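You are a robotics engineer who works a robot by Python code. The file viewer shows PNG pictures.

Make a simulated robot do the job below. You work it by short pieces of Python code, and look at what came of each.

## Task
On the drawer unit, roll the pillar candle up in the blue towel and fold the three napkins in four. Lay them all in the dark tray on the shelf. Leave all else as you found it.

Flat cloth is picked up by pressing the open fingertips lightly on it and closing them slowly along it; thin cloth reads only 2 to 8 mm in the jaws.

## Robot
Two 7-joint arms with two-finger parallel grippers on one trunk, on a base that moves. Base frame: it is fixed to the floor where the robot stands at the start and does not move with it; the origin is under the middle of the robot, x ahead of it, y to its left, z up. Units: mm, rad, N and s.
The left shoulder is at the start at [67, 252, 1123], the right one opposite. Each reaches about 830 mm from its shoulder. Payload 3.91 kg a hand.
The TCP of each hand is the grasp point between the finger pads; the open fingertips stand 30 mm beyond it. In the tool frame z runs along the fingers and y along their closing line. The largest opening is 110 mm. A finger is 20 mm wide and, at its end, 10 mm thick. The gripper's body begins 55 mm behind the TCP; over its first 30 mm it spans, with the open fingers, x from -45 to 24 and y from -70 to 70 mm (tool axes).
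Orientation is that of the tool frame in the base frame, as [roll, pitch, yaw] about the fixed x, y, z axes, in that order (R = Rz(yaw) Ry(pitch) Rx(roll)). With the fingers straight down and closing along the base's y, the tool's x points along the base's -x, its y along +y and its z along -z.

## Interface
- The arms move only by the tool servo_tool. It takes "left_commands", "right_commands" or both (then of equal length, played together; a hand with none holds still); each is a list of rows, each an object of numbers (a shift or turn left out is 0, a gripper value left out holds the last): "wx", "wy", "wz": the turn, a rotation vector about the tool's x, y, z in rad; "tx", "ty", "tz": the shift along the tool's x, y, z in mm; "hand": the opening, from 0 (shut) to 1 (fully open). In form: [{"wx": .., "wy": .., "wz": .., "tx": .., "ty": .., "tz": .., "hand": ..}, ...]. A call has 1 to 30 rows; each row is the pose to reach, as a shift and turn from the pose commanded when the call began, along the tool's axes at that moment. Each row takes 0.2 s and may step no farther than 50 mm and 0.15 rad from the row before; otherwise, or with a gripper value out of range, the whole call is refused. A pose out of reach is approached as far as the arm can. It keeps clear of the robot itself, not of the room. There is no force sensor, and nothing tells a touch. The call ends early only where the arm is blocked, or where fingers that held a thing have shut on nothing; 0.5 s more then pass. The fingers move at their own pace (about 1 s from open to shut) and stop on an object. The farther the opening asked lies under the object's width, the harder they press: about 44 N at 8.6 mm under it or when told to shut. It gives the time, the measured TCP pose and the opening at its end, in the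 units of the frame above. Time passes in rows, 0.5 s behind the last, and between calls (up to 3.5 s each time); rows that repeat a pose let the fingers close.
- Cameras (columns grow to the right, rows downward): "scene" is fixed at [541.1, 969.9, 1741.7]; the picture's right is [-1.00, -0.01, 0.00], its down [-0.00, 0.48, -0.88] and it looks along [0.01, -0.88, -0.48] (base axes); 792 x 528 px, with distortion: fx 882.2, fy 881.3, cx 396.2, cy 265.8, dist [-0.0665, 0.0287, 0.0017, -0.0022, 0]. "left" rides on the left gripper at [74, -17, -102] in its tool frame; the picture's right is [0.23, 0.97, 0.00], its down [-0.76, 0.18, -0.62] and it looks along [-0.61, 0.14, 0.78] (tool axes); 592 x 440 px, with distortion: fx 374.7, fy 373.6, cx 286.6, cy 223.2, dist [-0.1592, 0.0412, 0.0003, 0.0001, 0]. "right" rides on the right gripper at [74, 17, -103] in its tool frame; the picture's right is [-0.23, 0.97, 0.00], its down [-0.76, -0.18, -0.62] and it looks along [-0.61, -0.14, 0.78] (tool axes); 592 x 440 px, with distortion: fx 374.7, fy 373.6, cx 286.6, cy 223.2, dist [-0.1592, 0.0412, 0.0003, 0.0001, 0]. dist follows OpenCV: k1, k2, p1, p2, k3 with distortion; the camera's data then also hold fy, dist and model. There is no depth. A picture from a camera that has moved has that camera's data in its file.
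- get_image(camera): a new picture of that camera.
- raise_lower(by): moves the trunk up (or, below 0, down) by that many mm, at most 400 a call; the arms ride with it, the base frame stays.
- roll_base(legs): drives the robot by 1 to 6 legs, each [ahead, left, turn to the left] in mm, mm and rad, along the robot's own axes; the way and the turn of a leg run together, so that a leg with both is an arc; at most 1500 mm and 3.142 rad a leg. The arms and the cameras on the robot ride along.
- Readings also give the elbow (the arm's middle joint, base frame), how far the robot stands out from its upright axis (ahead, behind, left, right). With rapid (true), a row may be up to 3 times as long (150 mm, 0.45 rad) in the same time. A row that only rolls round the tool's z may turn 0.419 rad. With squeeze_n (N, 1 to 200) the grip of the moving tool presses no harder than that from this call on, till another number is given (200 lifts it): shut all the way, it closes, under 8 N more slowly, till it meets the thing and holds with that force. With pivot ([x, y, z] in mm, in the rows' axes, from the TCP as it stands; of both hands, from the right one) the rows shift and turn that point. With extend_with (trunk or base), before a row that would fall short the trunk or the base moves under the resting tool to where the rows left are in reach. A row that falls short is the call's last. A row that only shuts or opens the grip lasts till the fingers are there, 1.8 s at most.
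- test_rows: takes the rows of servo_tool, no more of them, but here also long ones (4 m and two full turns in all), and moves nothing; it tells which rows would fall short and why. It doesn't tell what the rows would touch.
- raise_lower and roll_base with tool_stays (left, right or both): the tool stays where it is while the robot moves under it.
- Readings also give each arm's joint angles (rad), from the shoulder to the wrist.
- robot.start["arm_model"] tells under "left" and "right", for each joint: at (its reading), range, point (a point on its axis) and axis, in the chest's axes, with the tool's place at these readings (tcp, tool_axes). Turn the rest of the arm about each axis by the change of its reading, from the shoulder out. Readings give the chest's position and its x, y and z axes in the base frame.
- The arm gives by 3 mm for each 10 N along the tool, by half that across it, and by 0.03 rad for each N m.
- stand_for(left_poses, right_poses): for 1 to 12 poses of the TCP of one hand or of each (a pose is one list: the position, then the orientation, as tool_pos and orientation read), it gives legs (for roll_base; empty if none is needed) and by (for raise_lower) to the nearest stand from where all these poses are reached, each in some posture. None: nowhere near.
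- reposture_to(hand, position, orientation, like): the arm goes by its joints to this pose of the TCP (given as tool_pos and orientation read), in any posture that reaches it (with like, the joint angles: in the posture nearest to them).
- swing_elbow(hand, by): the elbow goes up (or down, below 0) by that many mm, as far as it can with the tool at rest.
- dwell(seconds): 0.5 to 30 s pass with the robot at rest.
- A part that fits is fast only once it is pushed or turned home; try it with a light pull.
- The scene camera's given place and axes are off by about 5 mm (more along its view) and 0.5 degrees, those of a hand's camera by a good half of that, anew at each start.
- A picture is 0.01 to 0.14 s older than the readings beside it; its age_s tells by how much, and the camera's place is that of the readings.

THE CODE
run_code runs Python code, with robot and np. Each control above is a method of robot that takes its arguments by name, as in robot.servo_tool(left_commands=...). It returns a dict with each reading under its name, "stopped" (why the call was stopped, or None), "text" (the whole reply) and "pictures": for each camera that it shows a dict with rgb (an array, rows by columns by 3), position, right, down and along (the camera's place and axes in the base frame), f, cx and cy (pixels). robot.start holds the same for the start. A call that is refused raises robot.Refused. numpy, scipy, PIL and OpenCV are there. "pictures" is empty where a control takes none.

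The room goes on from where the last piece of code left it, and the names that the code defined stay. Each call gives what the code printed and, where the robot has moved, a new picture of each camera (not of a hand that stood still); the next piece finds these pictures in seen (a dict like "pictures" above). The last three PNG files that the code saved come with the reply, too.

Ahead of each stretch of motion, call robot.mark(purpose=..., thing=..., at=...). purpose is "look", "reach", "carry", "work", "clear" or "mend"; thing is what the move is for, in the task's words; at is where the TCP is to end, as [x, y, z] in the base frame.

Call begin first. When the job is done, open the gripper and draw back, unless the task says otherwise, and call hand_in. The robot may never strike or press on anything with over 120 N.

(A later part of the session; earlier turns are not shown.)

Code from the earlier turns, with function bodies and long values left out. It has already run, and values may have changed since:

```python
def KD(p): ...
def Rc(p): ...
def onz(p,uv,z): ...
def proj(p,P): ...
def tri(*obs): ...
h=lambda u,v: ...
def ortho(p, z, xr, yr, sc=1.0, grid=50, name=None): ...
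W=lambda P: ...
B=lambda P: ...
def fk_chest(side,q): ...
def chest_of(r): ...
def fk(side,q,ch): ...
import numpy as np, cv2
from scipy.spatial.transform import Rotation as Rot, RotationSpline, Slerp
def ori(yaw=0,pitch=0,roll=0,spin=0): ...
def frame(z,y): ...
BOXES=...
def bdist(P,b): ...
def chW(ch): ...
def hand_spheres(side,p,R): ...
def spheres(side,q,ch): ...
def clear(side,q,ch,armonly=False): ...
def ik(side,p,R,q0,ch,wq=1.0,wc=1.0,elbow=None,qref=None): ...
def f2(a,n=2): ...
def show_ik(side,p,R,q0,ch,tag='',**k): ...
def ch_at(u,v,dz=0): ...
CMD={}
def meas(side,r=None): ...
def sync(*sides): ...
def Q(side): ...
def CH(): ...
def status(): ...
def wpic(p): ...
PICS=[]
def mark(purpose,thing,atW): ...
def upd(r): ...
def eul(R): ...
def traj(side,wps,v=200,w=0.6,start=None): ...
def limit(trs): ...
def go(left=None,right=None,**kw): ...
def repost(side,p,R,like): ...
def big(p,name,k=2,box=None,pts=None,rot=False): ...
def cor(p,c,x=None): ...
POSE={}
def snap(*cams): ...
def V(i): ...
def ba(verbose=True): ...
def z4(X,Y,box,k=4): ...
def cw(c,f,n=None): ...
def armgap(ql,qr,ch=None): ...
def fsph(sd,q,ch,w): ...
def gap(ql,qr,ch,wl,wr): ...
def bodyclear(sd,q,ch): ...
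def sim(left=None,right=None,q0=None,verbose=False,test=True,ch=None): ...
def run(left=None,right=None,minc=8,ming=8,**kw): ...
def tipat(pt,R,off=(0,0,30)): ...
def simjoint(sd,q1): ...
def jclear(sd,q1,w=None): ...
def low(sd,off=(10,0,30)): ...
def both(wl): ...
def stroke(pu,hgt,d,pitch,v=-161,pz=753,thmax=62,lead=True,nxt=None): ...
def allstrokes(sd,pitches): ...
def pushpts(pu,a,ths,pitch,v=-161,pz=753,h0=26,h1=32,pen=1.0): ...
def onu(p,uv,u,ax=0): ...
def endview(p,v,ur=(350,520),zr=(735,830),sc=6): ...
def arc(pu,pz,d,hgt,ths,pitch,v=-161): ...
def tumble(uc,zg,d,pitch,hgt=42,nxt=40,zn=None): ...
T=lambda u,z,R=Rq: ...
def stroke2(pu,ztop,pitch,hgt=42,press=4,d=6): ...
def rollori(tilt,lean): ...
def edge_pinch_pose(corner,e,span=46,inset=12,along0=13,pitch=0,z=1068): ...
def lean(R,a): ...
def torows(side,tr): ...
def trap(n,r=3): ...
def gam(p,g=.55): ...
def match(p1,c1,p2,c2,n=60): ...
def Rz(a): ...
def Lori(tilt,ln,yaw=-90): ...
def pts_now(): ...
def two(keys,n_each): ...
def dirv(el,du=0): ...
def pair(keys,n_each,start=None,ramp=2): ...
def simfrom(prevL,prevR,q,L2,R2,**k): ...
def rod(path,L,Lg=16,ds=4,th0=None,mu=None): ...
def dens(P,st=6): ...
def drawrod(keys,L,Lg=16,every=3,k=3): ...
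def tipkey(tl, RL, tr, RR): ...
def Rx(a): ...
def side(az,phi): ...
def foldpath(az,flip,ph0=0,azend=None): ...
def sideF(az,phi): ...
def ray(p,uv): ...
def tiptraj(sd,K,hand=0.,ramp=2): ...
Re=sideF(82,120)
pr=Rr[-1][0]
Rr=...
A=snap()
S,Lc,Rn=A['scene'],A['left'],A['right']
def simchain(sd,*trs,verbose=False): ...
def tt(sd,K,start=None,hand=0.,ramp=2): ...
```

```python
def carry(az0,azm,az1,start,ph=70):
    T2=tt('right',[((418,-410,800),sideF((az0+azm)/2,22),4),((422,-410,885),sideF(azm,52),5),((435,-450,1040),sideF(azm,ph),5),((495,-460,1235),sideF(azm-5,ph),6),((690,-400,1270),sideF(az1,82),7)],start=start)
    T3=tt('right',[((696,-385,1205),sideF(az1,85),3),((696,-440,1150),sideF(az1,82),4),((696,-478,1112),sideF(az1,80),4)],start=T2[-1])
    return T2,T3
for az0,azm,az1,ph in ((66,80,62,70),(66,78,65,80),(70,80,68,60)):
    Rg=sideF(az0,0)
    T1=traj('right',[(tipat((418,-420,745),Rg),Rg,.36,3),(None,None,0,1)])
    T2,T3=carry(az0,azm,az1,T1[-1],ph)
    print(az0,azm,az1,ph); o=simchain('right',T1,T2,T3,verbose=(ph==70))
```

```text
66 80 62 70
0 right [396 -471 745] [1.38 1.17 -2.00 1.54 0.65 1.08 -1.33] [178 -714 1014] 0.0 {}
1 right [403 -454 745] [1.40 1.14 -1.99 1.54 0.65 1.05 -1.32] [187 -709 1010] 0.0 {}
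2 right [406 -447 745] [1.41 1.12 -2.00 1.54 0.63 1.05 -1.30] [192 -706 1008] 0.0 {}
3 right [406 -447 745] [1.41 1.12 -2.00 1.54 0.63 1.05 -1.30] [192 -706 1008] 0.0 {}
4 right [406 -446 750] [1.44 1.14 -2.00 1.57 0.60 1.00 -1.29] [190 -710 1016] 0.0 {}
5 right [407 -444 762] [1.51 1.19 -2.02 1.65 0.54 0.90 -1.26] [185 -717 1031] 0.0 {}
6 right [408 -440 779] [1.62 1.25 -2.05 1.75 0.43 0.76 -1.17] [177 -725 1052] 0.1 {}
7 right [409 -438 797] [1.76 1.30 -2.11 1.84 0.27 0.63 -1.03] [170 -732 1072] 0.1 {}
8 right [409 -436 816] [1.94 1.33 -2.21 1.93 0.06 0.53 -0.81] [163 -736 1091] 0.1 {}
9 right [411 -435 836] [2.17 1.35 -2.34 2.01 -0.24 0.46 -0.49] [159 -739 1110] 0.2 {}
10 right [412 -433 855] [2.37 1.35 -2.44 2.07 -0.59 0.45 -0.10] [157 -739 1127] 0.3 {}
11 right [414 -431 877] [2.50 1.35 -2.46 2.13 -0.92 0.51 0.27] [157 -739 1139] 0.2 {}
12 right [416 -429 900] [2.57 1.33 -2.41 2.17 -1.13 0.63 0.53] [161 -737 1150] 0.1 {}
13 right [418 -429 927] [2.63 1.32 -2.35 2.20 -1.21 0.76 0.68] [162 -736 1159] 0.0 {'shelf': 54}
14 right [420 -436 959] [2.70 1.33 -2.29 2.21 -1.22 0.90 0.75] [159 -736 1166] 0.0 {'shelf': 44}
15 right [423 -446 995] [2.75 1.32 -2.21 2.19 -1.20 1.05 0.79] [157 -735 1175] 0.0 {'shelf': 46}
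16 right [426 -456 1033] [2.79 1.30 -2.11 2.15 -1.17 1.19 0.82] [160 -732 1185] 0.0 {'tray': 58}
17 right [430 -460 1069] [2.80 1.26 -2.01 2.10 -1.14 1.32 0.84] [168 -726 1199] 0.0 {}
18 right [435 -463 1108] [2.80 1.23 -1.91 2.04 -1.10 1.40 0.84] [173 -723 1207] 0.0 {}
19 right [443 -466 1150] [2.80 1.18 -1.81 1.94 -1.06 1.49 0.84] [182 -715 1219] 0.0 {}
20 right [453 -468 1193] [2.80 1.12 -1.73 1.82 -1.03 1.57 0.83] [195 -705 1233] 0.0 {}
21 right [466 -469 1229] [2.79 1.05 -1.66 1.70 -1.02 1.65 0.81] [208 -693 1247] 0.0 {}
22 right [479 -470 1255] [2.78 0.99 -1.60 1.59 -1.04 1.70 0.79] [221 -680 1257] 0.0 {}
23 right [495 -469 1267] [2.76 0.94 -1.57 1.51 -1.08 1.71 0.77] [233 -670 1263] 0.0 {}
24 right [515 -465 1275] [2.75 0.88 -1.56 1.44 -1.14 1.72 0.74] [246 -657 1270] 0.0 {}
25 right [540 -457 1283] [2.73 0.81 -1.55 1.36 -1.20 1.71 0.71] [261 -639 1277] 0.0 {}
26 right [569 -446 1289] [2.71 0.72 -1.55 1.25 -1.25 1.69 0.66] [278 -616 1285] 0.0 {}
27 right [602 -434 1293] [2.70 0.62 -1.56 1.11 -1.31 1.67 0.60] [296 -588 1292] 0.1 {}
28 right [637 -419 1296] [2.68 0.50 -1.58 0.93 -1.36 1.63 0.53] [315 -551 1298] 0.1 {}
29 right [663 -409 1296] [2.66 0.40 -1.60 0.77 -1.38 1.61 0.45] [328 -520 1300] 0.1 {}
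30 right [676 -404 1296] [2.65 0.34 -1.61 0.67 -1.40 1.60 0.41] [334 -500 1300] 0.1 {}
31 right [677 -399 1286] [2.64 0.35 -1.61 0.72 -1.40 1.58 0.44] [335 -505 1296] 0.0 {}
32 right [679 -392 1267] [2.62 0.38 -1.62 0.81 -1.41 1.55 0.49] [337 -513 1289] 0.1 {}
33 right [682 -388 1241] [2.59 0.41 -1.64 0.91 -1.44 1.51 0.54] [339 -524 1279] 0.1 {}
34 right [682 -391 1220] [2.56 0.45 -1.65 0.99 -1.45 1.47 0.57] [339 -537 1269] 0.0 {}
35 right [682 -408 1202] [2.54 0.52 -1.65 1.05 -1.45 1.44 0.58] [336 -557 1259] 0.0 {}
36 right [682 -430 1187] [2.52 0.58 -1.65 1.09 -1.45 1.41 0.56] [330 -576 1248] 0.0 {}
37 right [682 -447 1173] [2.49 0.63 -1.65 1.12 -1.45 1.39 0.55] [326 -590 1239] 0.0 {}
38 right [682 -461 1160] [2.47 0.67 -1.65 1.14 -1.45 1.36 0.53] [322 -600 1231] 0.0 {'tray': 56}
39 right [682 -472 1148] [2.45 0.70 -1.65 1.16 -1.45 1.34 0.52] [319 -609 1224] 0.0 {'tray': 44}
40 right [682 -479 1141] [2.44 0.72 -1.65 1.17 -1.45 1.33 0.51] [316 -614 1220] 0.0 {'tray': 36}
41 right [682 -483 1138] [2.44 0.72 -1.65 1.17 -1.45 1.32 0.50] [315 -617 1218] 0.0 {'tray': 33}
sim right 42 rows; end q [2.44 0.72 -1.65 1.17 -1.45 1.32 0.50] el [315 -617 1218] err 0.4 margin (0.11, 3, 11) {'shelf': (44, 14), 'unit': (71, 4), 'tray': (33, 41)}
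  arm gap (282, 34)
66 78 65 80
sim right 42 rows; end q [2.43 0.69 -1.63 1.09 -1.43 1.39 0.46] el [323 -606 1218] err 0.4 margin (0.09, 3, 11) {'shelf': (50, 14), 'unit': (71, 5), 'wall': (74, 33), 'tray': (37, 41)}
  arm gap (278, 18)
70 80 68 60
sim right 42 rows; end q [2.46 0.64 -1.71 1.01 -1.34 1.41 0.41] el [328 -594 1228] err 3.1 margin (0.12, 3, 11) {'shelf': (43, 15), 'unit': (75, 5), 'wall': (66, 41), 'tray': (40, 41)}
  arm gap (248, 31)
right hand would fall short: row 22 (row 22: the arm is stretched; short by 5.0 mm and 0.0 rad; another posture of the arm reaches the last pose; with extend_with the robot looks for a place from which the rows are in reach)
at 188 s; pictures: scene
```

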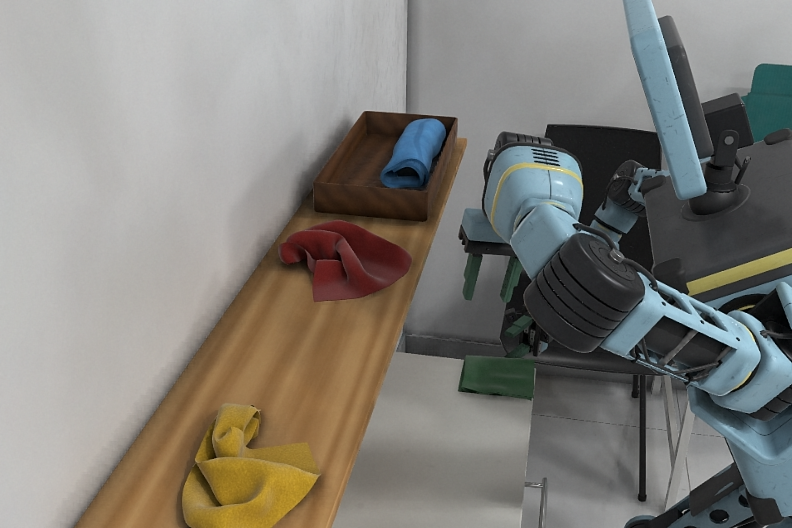

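```python
Rg=sideF(65,0)
T1=traj('right',[(tipat((417,-418,746),Rg),Rg,.34,3),(None,None,0,1)])
mark('reach','green napkin',T1[-1][0])
run(right=T1,minc=-5)
A=snap('right','left'); big(gam(A['right'],.6),'r.png',3,(150,0,450,300)); big(gam(A['left'],.7),'l.png',4,(0,60,260,330))
```

```text
sim right 4 rows; end q [1.40 1.13 -1.99 1.56 0.65 1.03 -1.33] el [189 -707 1009] err 0.0 margin (0.57, 3, 0) {'unit': (68, 3)}
  arm gap (418, 2)
t 189.4 stopped None chest [46 -167 1130] pitch 28.1
  left [425.3 -59.6 1129.3] z [0.17 -0.01 -0.99] y [0.93 0.34 0.16] w 46.9 dcmd [0.3 0.4 -0.7] 0.008 q [2.68 0.56 -1.66 1.95 1.97 -1.57 0.15] el [309 238 1290] {}
  right [404.7 -444.7 745.9] z [0.42 0.91 -0.00] y [-0.00 -0.00 -1.00] w 2.6 dcmd [0.4 0.4 -0.1] 0.002 q [1.38 1.13 -1.96 1.56 0.64 1.02 -1.32] el [187 -708 1008] {}
pics # 63
at 189 s; pictures: scene, right, r.png, l.png
```

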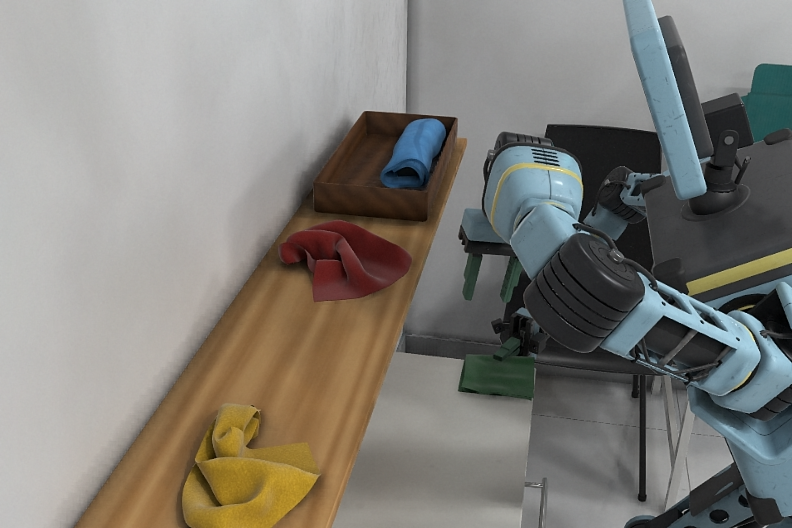

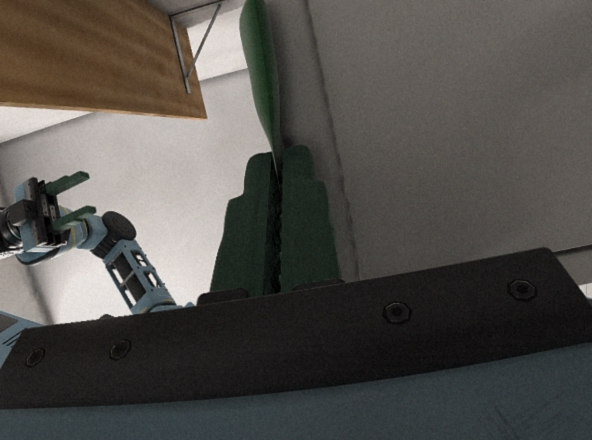

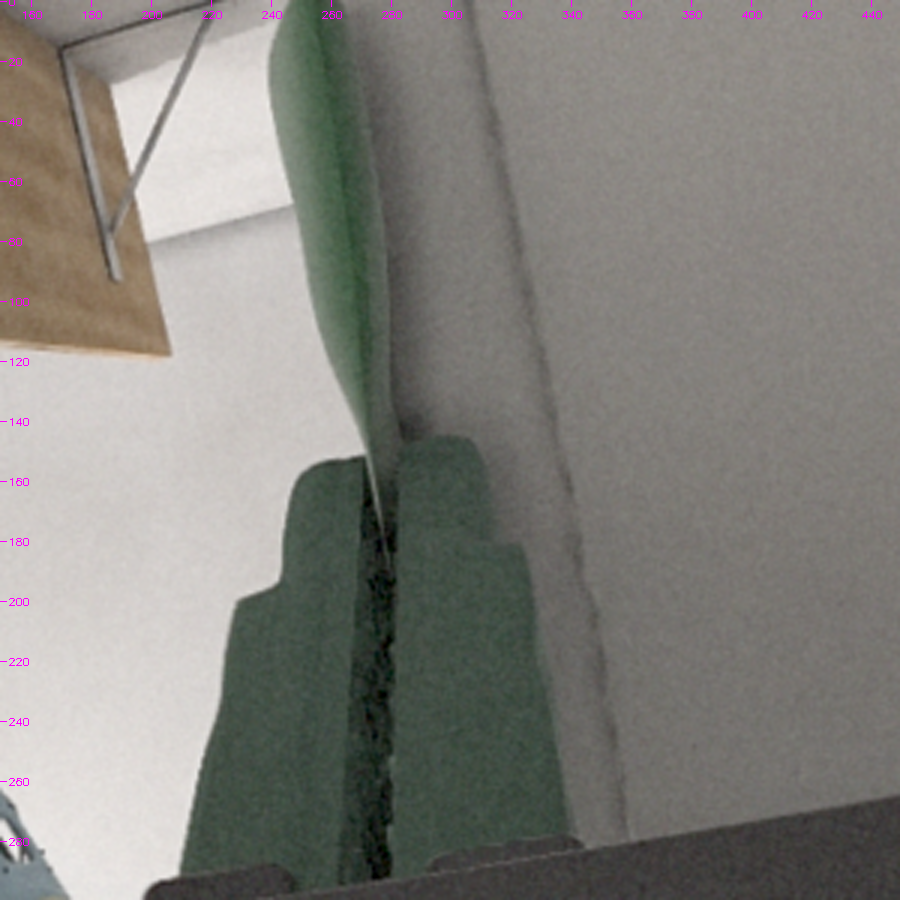

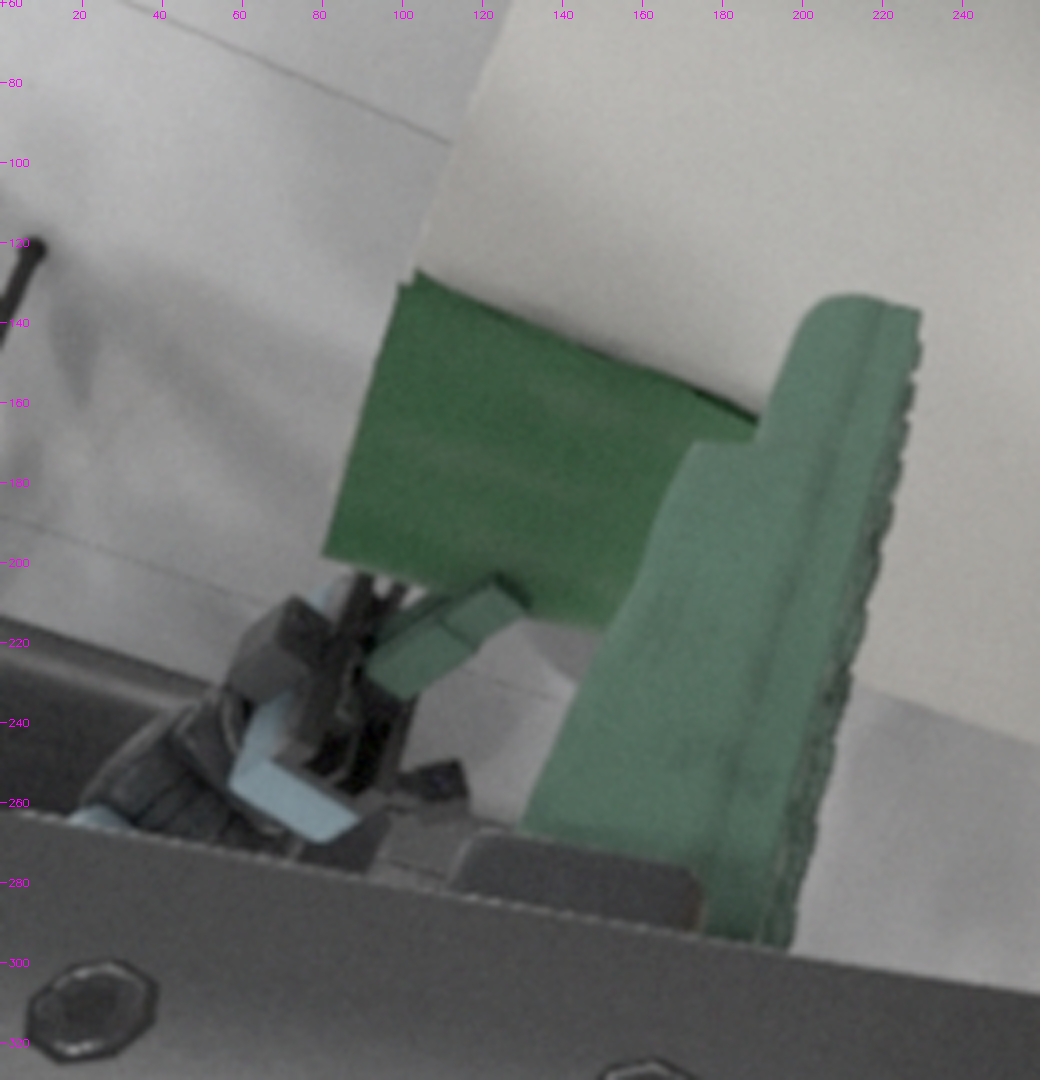

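```python
T2=tt('right',[((417,-410,800),sideF(72,22),4),((420,-410,885),sideF(79,52),5),((425,-450,1040),sideF(78,72),5),((460,-465,1225),sideF(73,74),6),((560,-445,1268),sideF(67,79),4),((685,-415,1258),sideF(65,84),5)])
mark('carry','green napkin',tipat((692,-478,1112),sideF(65,80)))
run(right=T2)
upd(robot.dwell(seconds=1))
A=snap('scene','right'); big(gam(A['right'],.6),'r.png',2); big(gam(A['scene'],.7),'s.png',4,(290,40,500,240))
```

```text
sim right 29 rows; end q [2.63 0.34 -1.58 0.65 -1.43 1.66 0.37] el [337 -502 1295] err 0.4 margin (0.14, 3, 7) {'shelf': (52, 10), 'unit': (68, 0), 'tray': (70, 11)}
  arm gap (292, 14)
t 195.6 stopped None chest [46 -166 1132] pitch 28.0
  left [425.5 -59.5 1129.2] z [0.17 -0.01 -0.99] y [0.93 0.34 0.16] w 46.9 dcmd [0.5 0.5 -0.8] 0.008 q [2.67 0.56 -1.67 1.95 1.97 -1.56 0.15] el [309 238 1291] {}
  right [673.0 -417.4 1284.9] z [0.42 0.10 -0.90] y [0.00 -0.99 -0.10] w 2.6 dcmd [0.7 0.5 -0.1] 0.002 q [2.63 0.34 -1.60 0.65 -1.41 1.65 0.37] el [336 -502 1297] {}
pics # 64
at 197 s; pictures: scene, right, r.png, s.png
```

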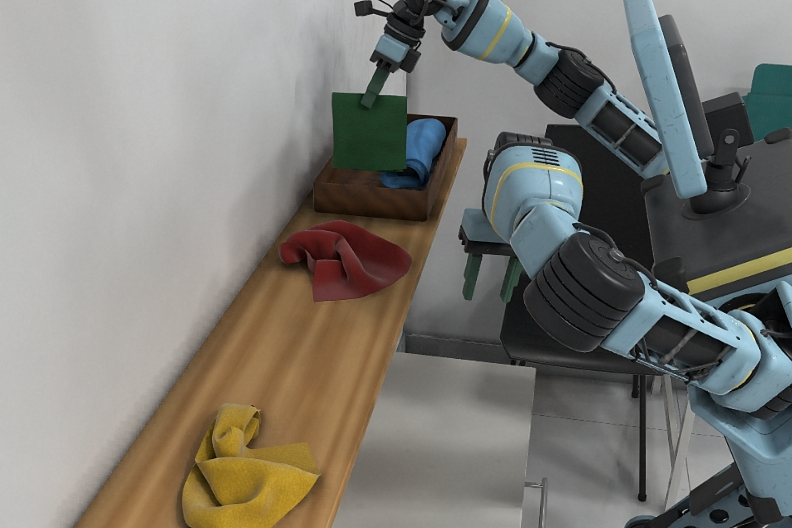

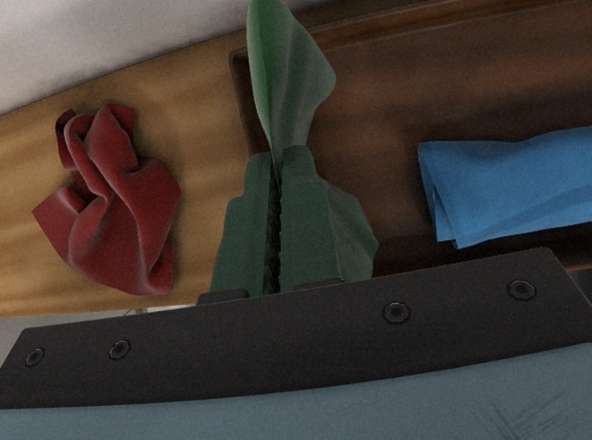

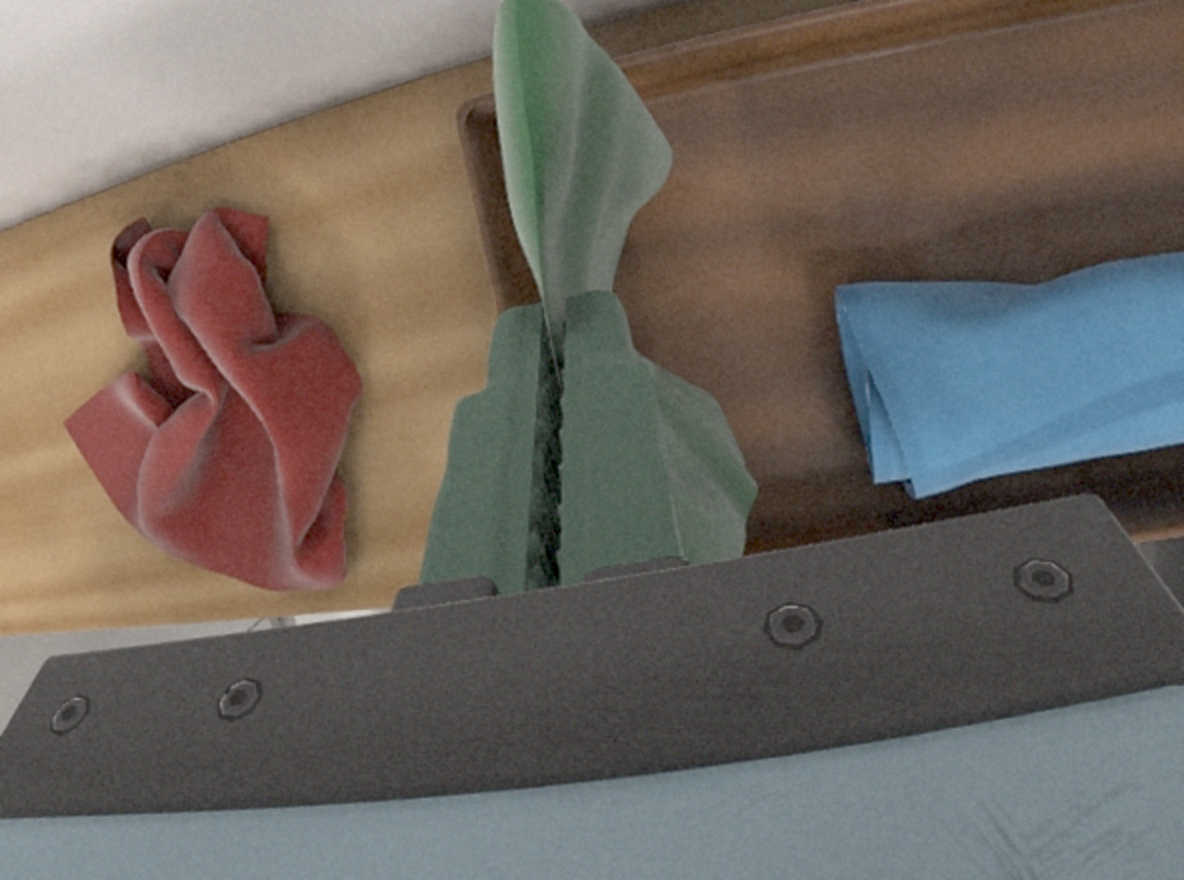

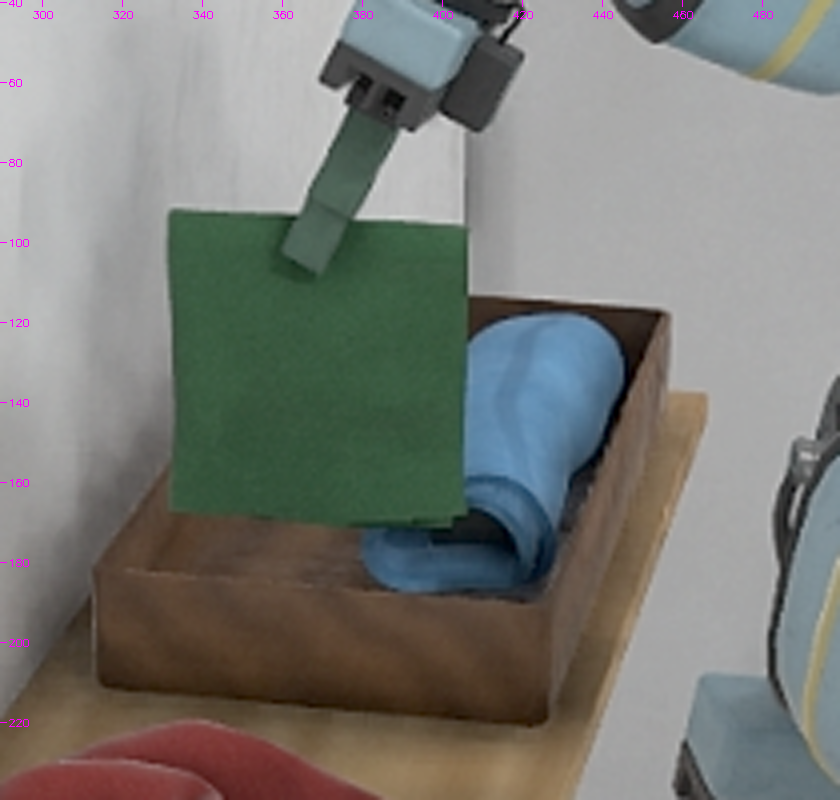

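```python
S,Rn=A['scene'],A['right']
print('tray back-left rim corner',tri((Rn,h(459,108)),(S,(313,182)))[:2])
for z in (1122,1126): print(z,'rim corner',f2(onz(Rn,h(459,108),z),0),'left rim',f2(onz(Rn,h(494,305),z),0),'back rim',f2(onz(Rn,h(700,38),z),0),f2(onz(Rn,h(850,3),z),0))
print('floor/back wall',f2(onz(Rn,h(700,90),1077),0),f2(onz(Rn,h(1100,8),1077),0))
print('roll end back',tri((Rn,h(837,290)),(S,(380,177)))[:2])
for z in (1085,1100,1115): print(z,[f2(onz(Rn,h(*u),z),0) for u in [(837,290),(848,380),(873,483),(915,498),(1040,285),(1180,253)]])
print('packet',[f2(onu(S,u,-415,1),0) for u in [(332,92),(406,96),(332,167),(406,168),(363,105)]])
print('roll top', [f2(onu(S,(408,158.5),v,1),0) for v in (-485,-495,-505)])
```

```text
tray back-left rim corner (array([ 769.1, -363.3, 1124.9]), [2.2, 2.2])
1122 rim corner [768 -363 1122] left rim [692 -359 1122] back rim [770 -455 1122] [770 -508 1122]
1126 rim corner [767 -364 1126] left rim [692 -360 1126] back rim [768 -455 1126] [769 -507 1126]
floor/back wall [761 -452 1077] [761 -612 1077]
roll end back (array([ 672.4, -490.1, 1091.7]), [2.6, 2.6])
1085 ['[669 -492 1085]', '[631 -491 1085]', '[585 -496 1085]', '[575 -513 1085]', '[657 -573 1085]', '[661 -631 1085]']
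1100 ['[671 -490 1100]', '[634 -489 1100]', '[590 -494 1100]', '[581 -510 1100]', '[659 -567 1100]', '[663 -622 1100]']
1115 ['[672 -488 1115]', '[637 -487 1115]', '[595 -492 1115]', '[586 -507 1115]', '[661 -561 1115]', '[664 -614 1115]']
packet ['[745 -415 1278]', '[613 -415 1279]', '[749 -415 1135]', '[612 -415 1145]', '[689 -415 1258]']
roll top ['[620 -485 1135]', '[622 -495 1131]', '[624 -505 1127]']
at 197 s; pictures: none, as the robot has not moved
```

```python
for z in (1140,1150): print(z,[f2(onz(Rn,h(*u),z),0) for u in [(670,160),(630,220),(756,490),(715,398),(742,556)]])
print('cam',f2(Rn['position'],0))
```

```text
1140 ['[728 -437 1140]', '[711 -420 1140]', '[608 -446 1140]', '[644 -437 1140]', '[582 -438 1140]']
1150 ['[727 -438 1150]', '[710 -421 1150]', '[611 -447 1150]', '[646 -438 1150]', '[587 -438 1150]']
cam [696 -451 1405]
at 197 s; pictures: none, as the robot has not moved
```

```python
T=tt('right',[((692,-345,1254),sideF(65,78),4),((694,-330,1222),sideF(65,74),3),((694,-385,1203),sideF(65,72),4),((694,-432,1160),sideF(65,74),4),((694,-474,1101),sideF(65,80),5)])
run(right=T)
A=snap('scene','right'); big(gam(A['right'],.6),'r.png',2); big(gam(A['scene'],.7),'s.png',4,(290,40,500,240))
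```

```text
sim right 20 rows; end q [2.40 0.70 -1.61 1.14 -1.45 1.37 0.49] el [323 -610 1211] err 0.1 margin (0.34, 1, 0) {'wall': (76, 6), 'tray': (26, 19)}
  arm gap (255, 6)
t 201.0 stopped None chest [46 -166 1132] pitch 28.0
  left [425.4 -59.6 1129.2] z [0.17 -0.01 -0.99] y [0.93 0.34 0.16] w 46.9 dcmd [0.4 0.4 -0.8] 0.008 q [2.67 0.56 -1.67 1.95 1.97 -1.56 0.15] el [309 238 1291] {}
  right [682.1 -478.3 1127.0] z [0.42 0.16 -0.89] y [-0.00 -0.98 -0.18] w 2.6 dcmd [0.7 0.4 -0.8] 0.003 q [2.40 0.70 -1.62 1.13 -1.45 1.37 0.49] el [322 -610 1212] {'tray': 24}
pics # 65
at 201 s; pictures: scene, right, r.png, s.png
```

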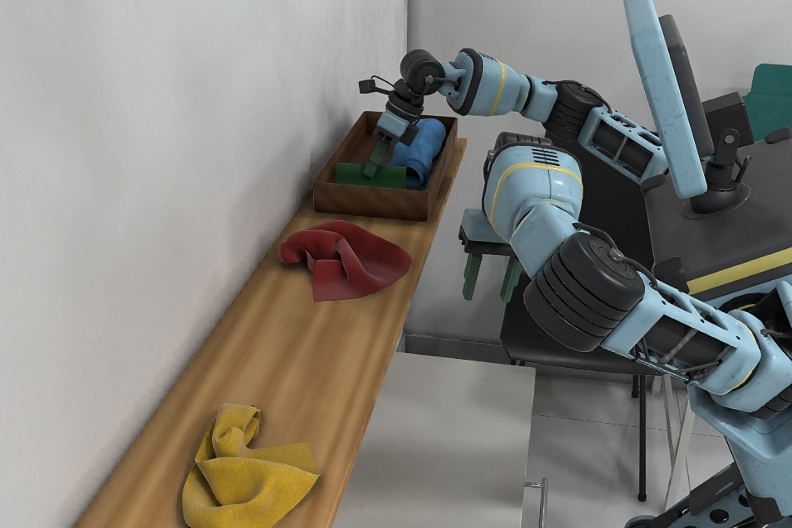

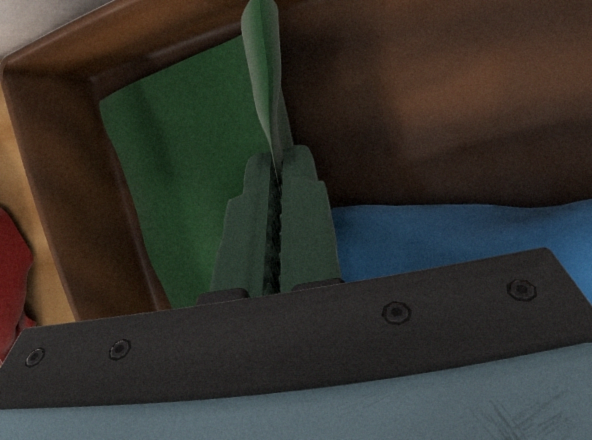

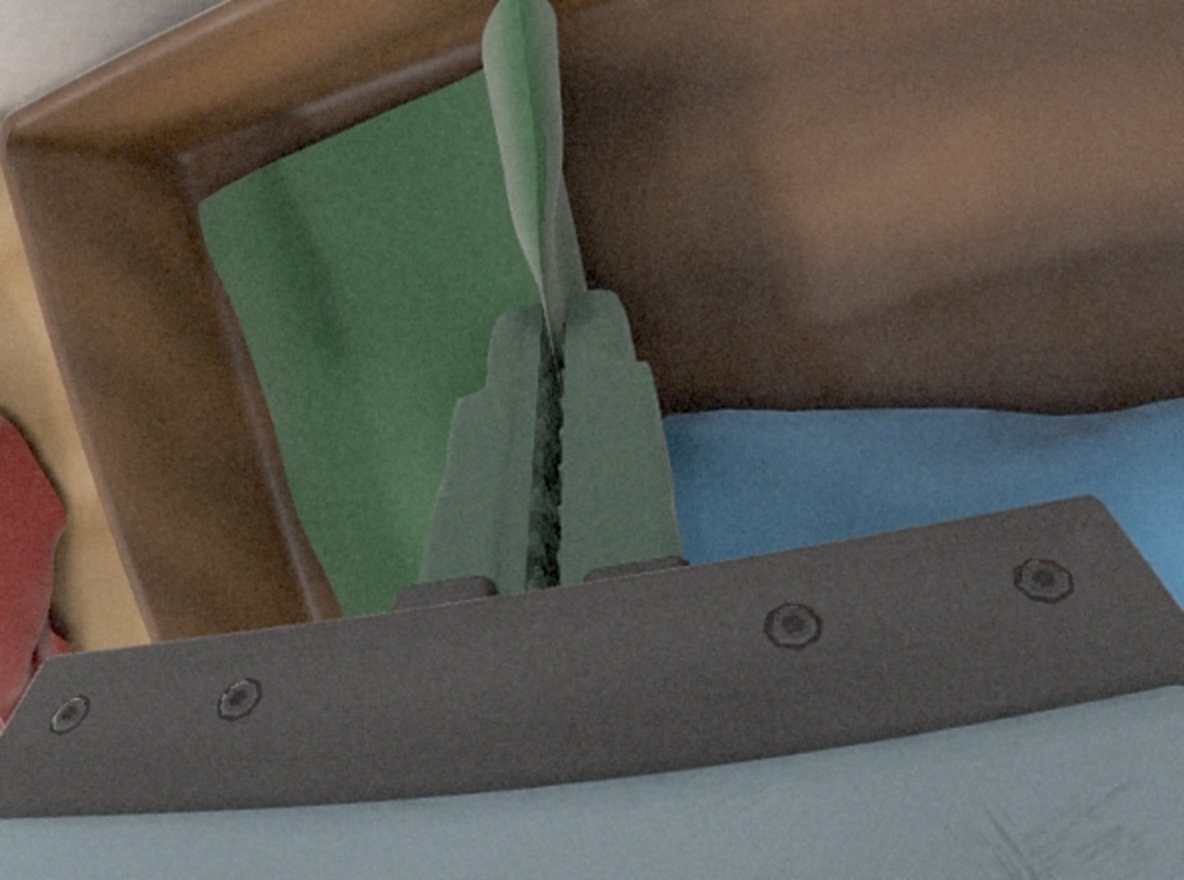

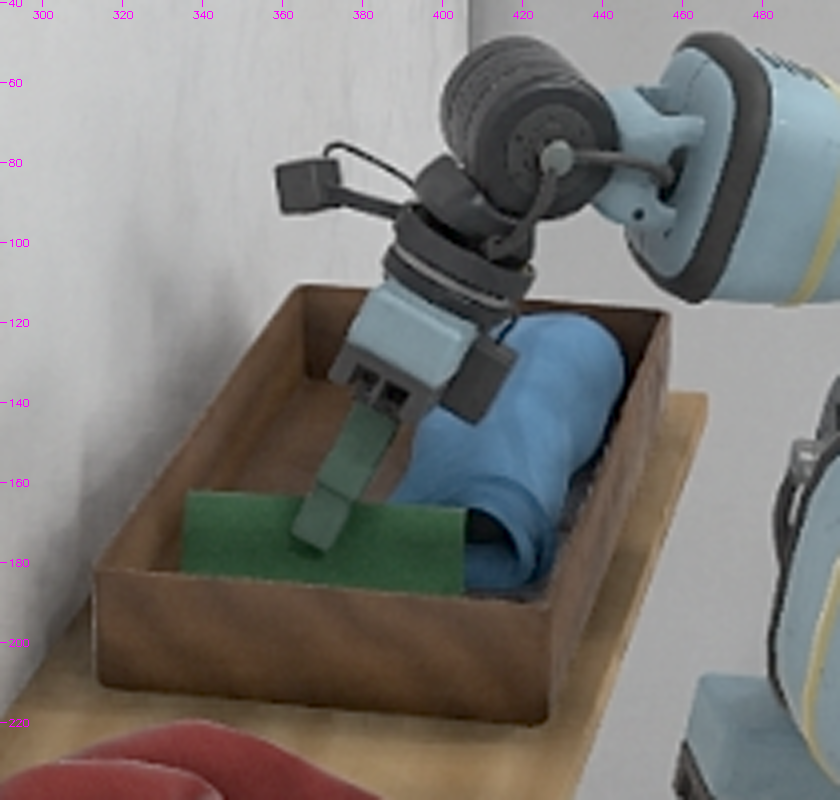

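```python
pr,Re=CMD['right'][0],CMD['right'][1]
T=[(pr+[0,-4,0],Re,.15),(pr+[0,-12,2],Re,.3),(pr+[0,-16,6],Re,.32)]
T+=traj('right',[(pr+[-12,-24,40],Re,.32,2),(pr+[-60,-25,120],sideF(68,80),.35,4)],start=T[-1])
mark('clear','green napkin',T[-1][0])
run(right=T)
A=snap('scene','right'); big(gam(A['right'],.6),'r.png',2); big(gam(A['scene'],.7),'s.png',4,(290,40,500,240))
```

```text
sim right 9 rows; end q [2.61 0.71 -1.57 1.06 -1.36 1.66 0.44] el [296 -612 1265] err 0.0 margin (0.34, 6, 8) {'wall': (76, 0), 'tray': (26, 0)}
  arm gap (367, 0)
t 203.3 stopped None chest [46 -167 1132] pitch 28.0
  left [425.3 -59.7 1129.2] z [0.17 -0.01 -0.99] y [0.93 0.34 0.16] w 46.9 dcmd [0.3 0.3 -0.8] 0.008 q [2.67 0.56 -1.67 1.95 1.97 -1.56 0.15] el [309 238 1291] {}
  right [621.2 -503.3 1247.4] z [0.38 0.16 -0.91] y [-0.00 -0.98 -0.18] w 38.0 dcmd [-0.2 0.4 -0.4] 0.004 q [2.60 0.71 -1.55 1.07 -1.38 1.67 0.45] el [296 -613 1262] {}
pics # 66
at 203 s; pictures: scene, right, r.png, s.png
```

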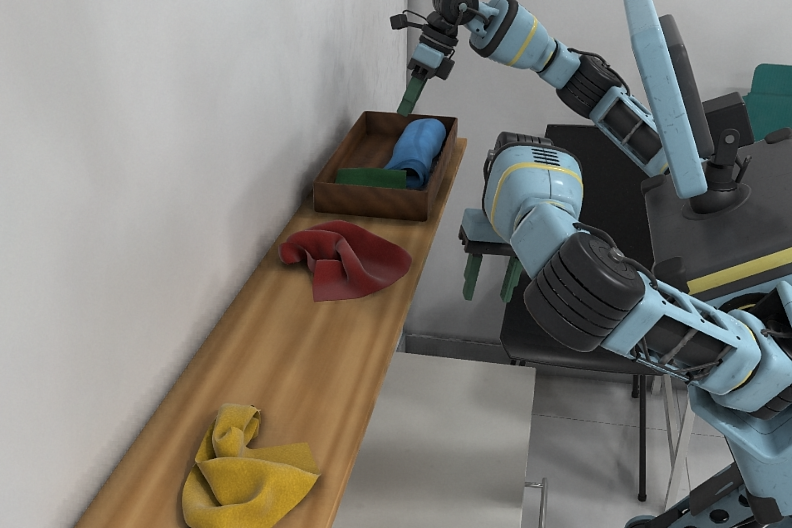

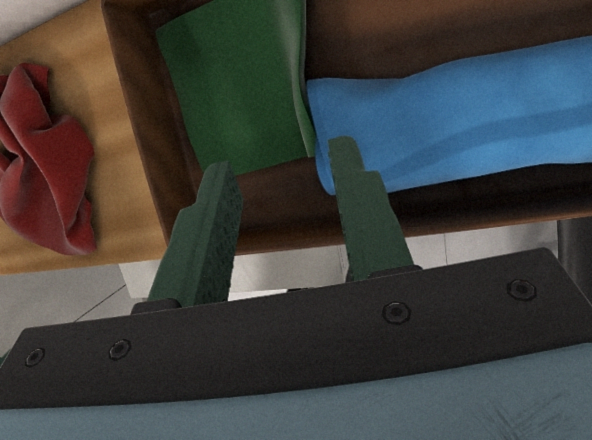

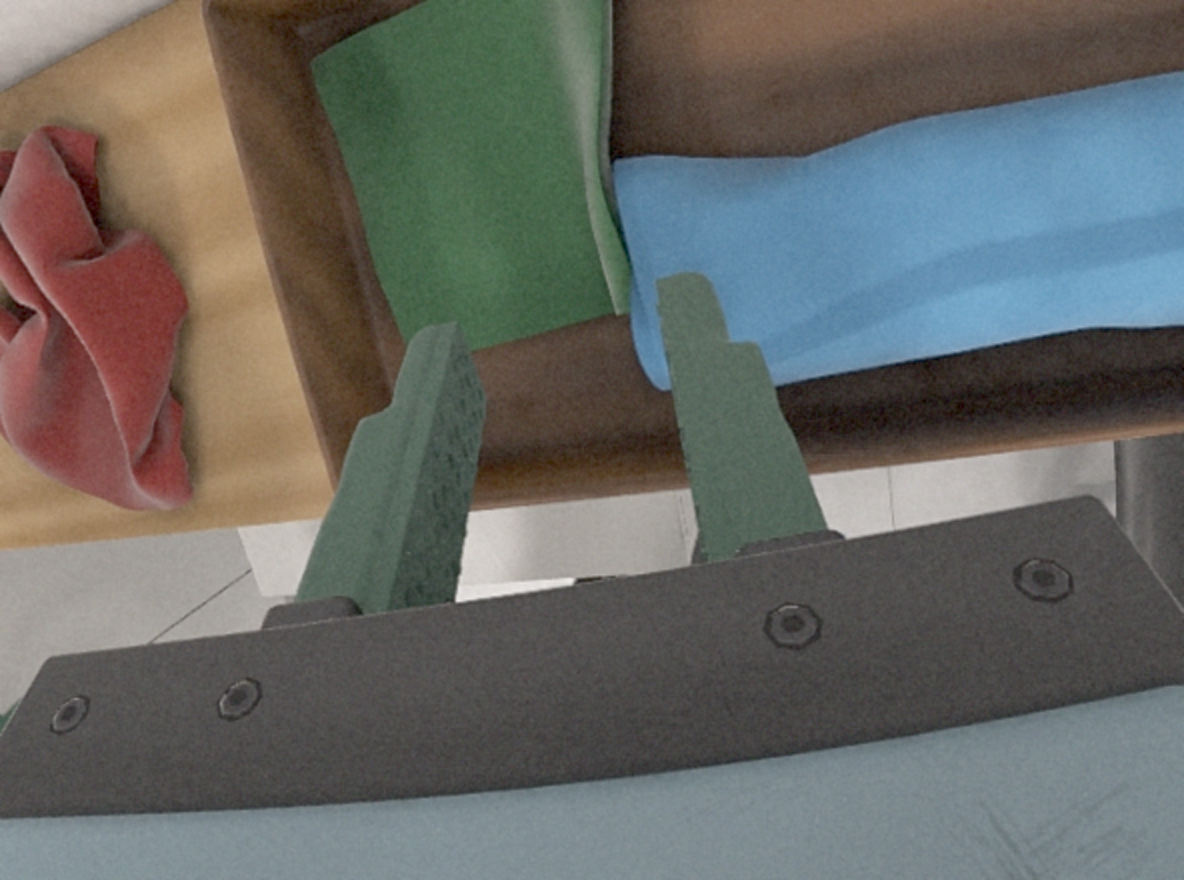

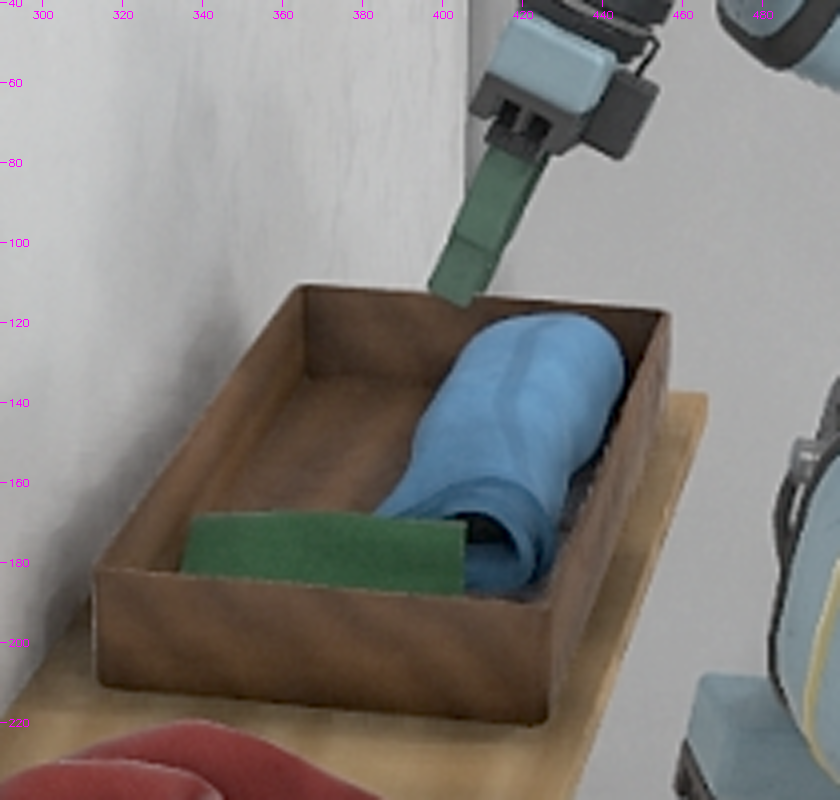

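```python
for i in range(24,42):
    p=POSE[i]['right']; print(i,list(PICS[i]),f2(p[0],0),f2(p[1][:,2]),p[2])
S,Rn=A['scene'],A['right']
print('edge front',tri((Rn,h(622,312)),(S,(405.5,170)))[:2])
```

```text
24 ['scene', 'right'] [538 -161 850] [0.64 0.00 -0.77] 109.6
25 ['scene', 'right'] [569 -160 825] [0.61 -0.00 -0.79] 109.6
26 ['scene', 'right'] [566 -161 856] [0.71 0.00 -0.70] 109.6
27 ['scene', 'right'] [591 -175 800] [0.19 0.61 -0.77] 104.6
28 ['scene', 'right'] [586 -175 797] [0.19 0.61 -0.77] 51.5
29 ['scene', 'right'] [620 -607 1215] [0.45 0.61 -0.65] 50.2
30 ['scene', 'right'] [681 -597 1199] [0.53 0.62 -0.59] 50.2
31 ['scene', 'right'] [617 -630 1126] [0.19 0.62 -0.76] 49.8
32 ['scene', 'right'] [600 -608 1198] [0.34 0.62 -0.71] 65.3
33 ['scene', 'left', 'right'] [425 -469 1109] [0.03 0.98 -0.17] 65.3
34 ['left'] [425 -469 1110] [0.04 0.98 -0.18] 65.3
35 ['left', 'scene'] [425 -469 1110] [0.03 0.98 -0.17] 65.3
36 ['left'] [425 -470 1110] [0.03 0.98 -0.17] 65.3
37 ['left'] [425 -470 1110] [0.03 0.98 -0.17] 65.3
38 ['left', 'scene'] [425 -469 1110] [0.03 0.98 -0.17] 65.3
39 ['scene', 'left', 'right'] [425 -470 1110] [0.03 0.98 -0.17] 65.3
40 ['scene', 'left', 'right'] [425 -470 1110] [0.03 0.98 -0.17] 65.3
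41 ['scene', 'left', 'right'] [425 -470 1110] [0.03 0.98 -0.17] 65.3
edge front (array([ 623.8, -487.1, 1111. ]), [1.2, 1.2])
at 203 s; pictures: none, as the robot has not moved
```

```python
big(gam(V(32)['right'],.6),'r.png',2); big(gam(V(26)['scene'],.7),'s.png',5,(380,340,560,500)); big(gam(V(29)['scene'],.7),'l.png',5,(330,30,500,200))
print(f2(onz(V(32)['right'],(300,400),1090),0))
```

```text
[622 -728 1090]
at 203 s; pictures: r.png, s.png, l.png
```

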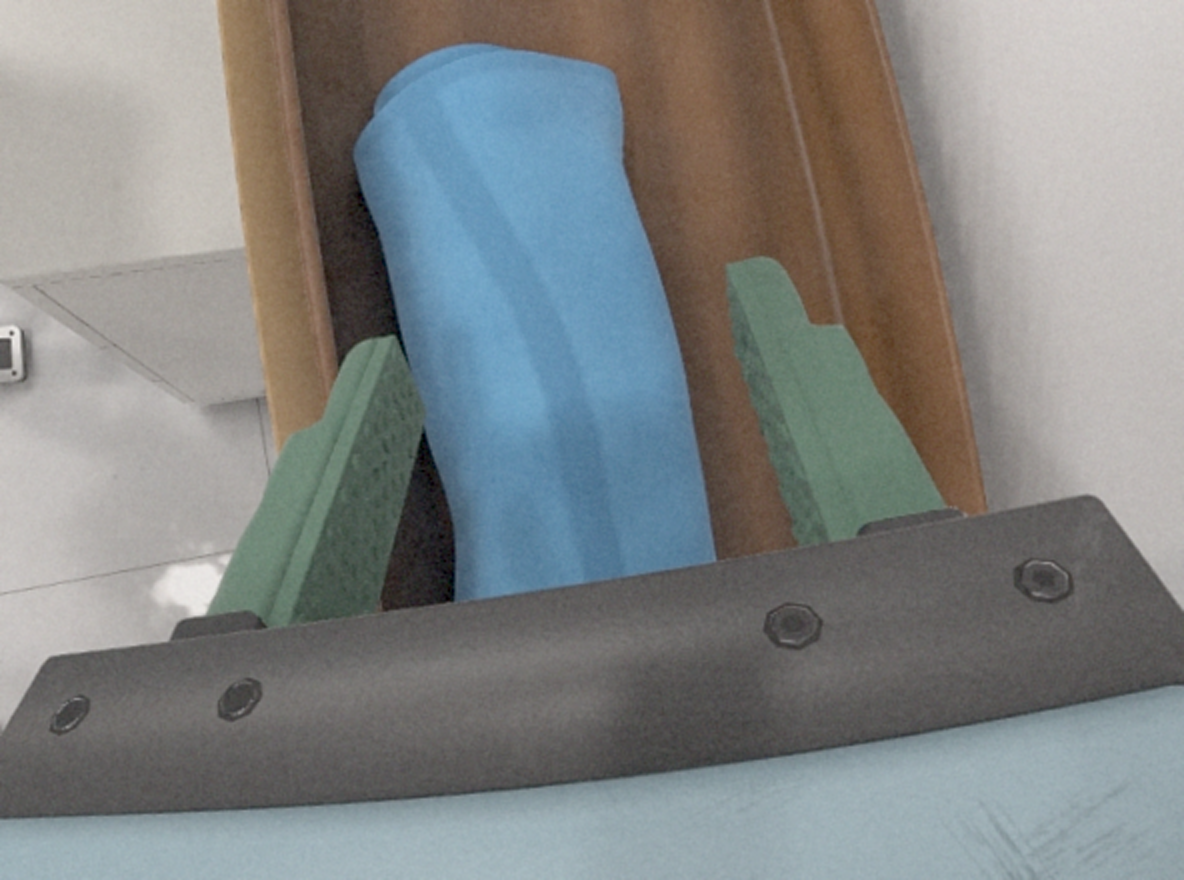

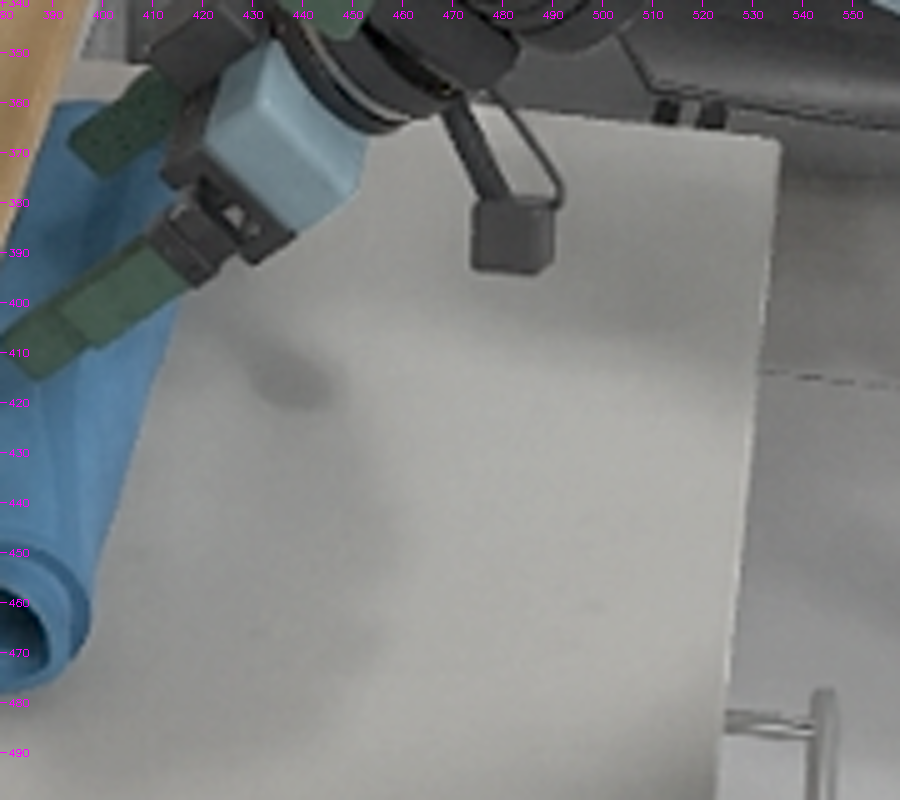

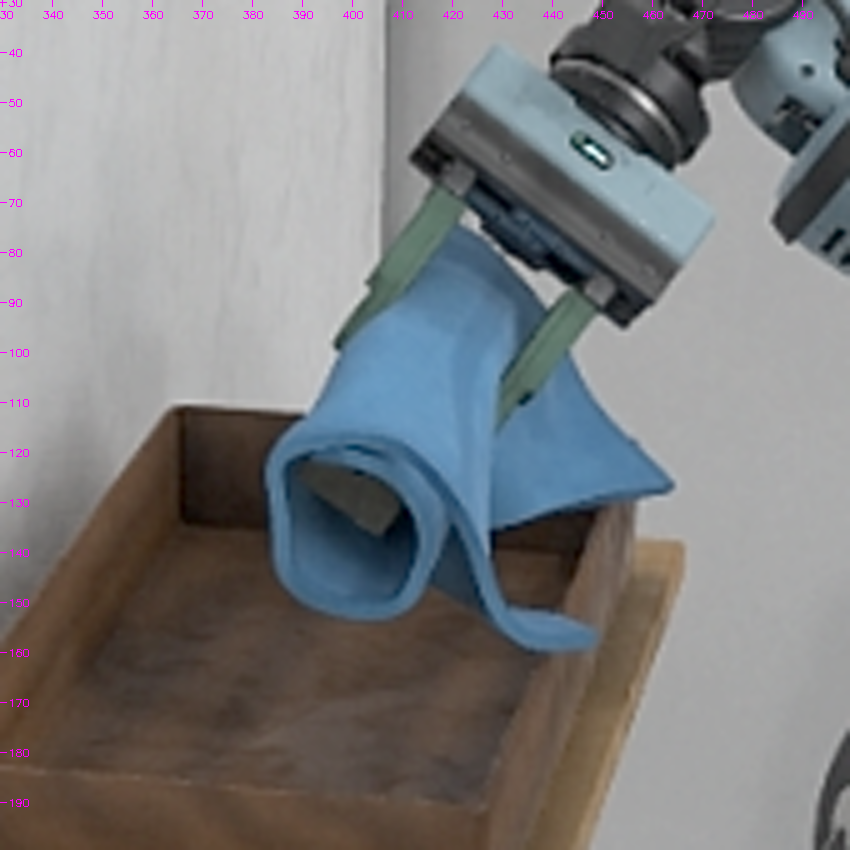

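```python
R66=V(66)['right']; R64=V(64)['right']; R32=V(32)['right']
print('66 back',[f2(onz(R66,h(*u),1108),0) for u in [(800,156),(900,124),(1000,104),(1180,72)]])
print('66 front',[f2(onz(R66,h(*u),1108),0) for u in [(800,382),(900,358),(1000,338),(1100,327),(1180,326)]])
print('66 front rim',[f2(onz(R66,h(*u),1126),0) for u in [(900,455),(1100,428),(900,465)]])
print('32',[f2(onz(R32,h(*u),1108),0) for u in [(420,400),(455,520),(456,595),(675,340),(700,460),(716,560)]],'rim',[f2(onz(R32,h(*u),1126),0) for u in [(320,250),(333,370)]])
print('top z', [f2(onu(V(66)['scene'],(427,118),v,1),0) for v in (-690,-720,-750)])
for ln in (4,8,14):
    Rq=rollori(38,ln); pq=np.array([626,-630,1126.]); Rm=Slerp([0,1],Rot.from_matrix([CMD['right'][1],Rq]))(.7).as_matrix()
    T=traj('right',[((600,-620,1235),Rm,.6,7),(pq+[0,-10,60],Rq,.72,4),(pq,Rq,.72,3),(pq+[0,-18,3],Rq,.4,3)]); print(ln); sim(right=T)
```

```text
66 back ['[661 -554 1108]', '[665 -585 1108]', '[665 -616 1108]', '[665 -668 1108]']
66 front ['[588 -543 1108]', '[591 -576 1108]', '[593 -608 1108]', '[592 -640 1108]', '[589 -665 1108]']
66 front rim ['[564 -571 1126]', '[565 -632 1126]', '[561 -571 1126]']
32 ['[588 -592 1108]', '[592 -627 1108]', '[588 -647 1108]', '[669 -585 1108]', '[670 -624 1108]', '[669 -656 1108]'] rim ['[567 -551 1126]', '[566 -582 1126]']
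top z ['[616 -690 1147]', '[621 -720 1136]', '[625 -750 1126]']
4
sim right 24 rows; end q [2.35 0.64 -1.66 0.19 -0.93 1.95 -1.83] el [338 -592 1202] err 29.3 margin (0.01, 6, 15) {'shelf': (69, 22), 'tray': (14, 21)}
  arm gap (360, 19)
right hand would fall short: row 15, 16, 17, 18, 19, 20, 21, 22, 23, 24 (row 15: joint 6 at its end (1 is at the shoulder); short by 6.0 mm and 0.052 rad; no clear posture reaches the last pose from here; it does with the base 100.0 mm ahead and 0.0 to the left; it does with the tool turned by [-0.052, -0.401, -0.314] rad about the base axes; with extend_with the robot looks for a place from which the rows are in reach)
8
sim right 24 rows; end q [2.33 0.64 -1.49 0.19 -1.08 1.93 -1.86] el [337 -594 1201] err 22.5 margin (0.03, 6, 17) {'shelf': (66, 20), 'tray': (10, 20)}
  arm gap (361, 20)
right hand would fall short: row 16, 17, 18, 19, 20, 21, 22, 23, 24 (row 16: the arm is stretched; short by 13.0 mm and 0.087 rad; no clear posture reaches the last pose from here; it does with the base 100.0 mm ahead and 0.0 to the left; it does with the tool turned by [-0.035, -0.419, -0.314] rad about the base axes; with extend_with the robot looks for a place from which the rows are in reach)
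14
sim right 24 rows; end q [2.33 0.67 -1.47 0.21 -1.07 1.87 -1.91] el [333 -600 1200] err 12.3 margin (0.08, 6, 17) {'shelf': (62, 21), 'tray': (6, 21)}
  arm gap (362, 17)
right hand would fall short: row 17, 18, 19, 24 (row 17: the arm is stretched; short by 16.0 mm and 0.105 rad; no clear posture reaches the last pose from here; it does with the base 100.0 mm ahead and 0.0 to the left; it does with the tool turned by [0.0, -0.419, -0.314] rad about the base axes; with extend_with the robot looks for a place from which the rows are in reach)
at 203 s; pictures: scene
```

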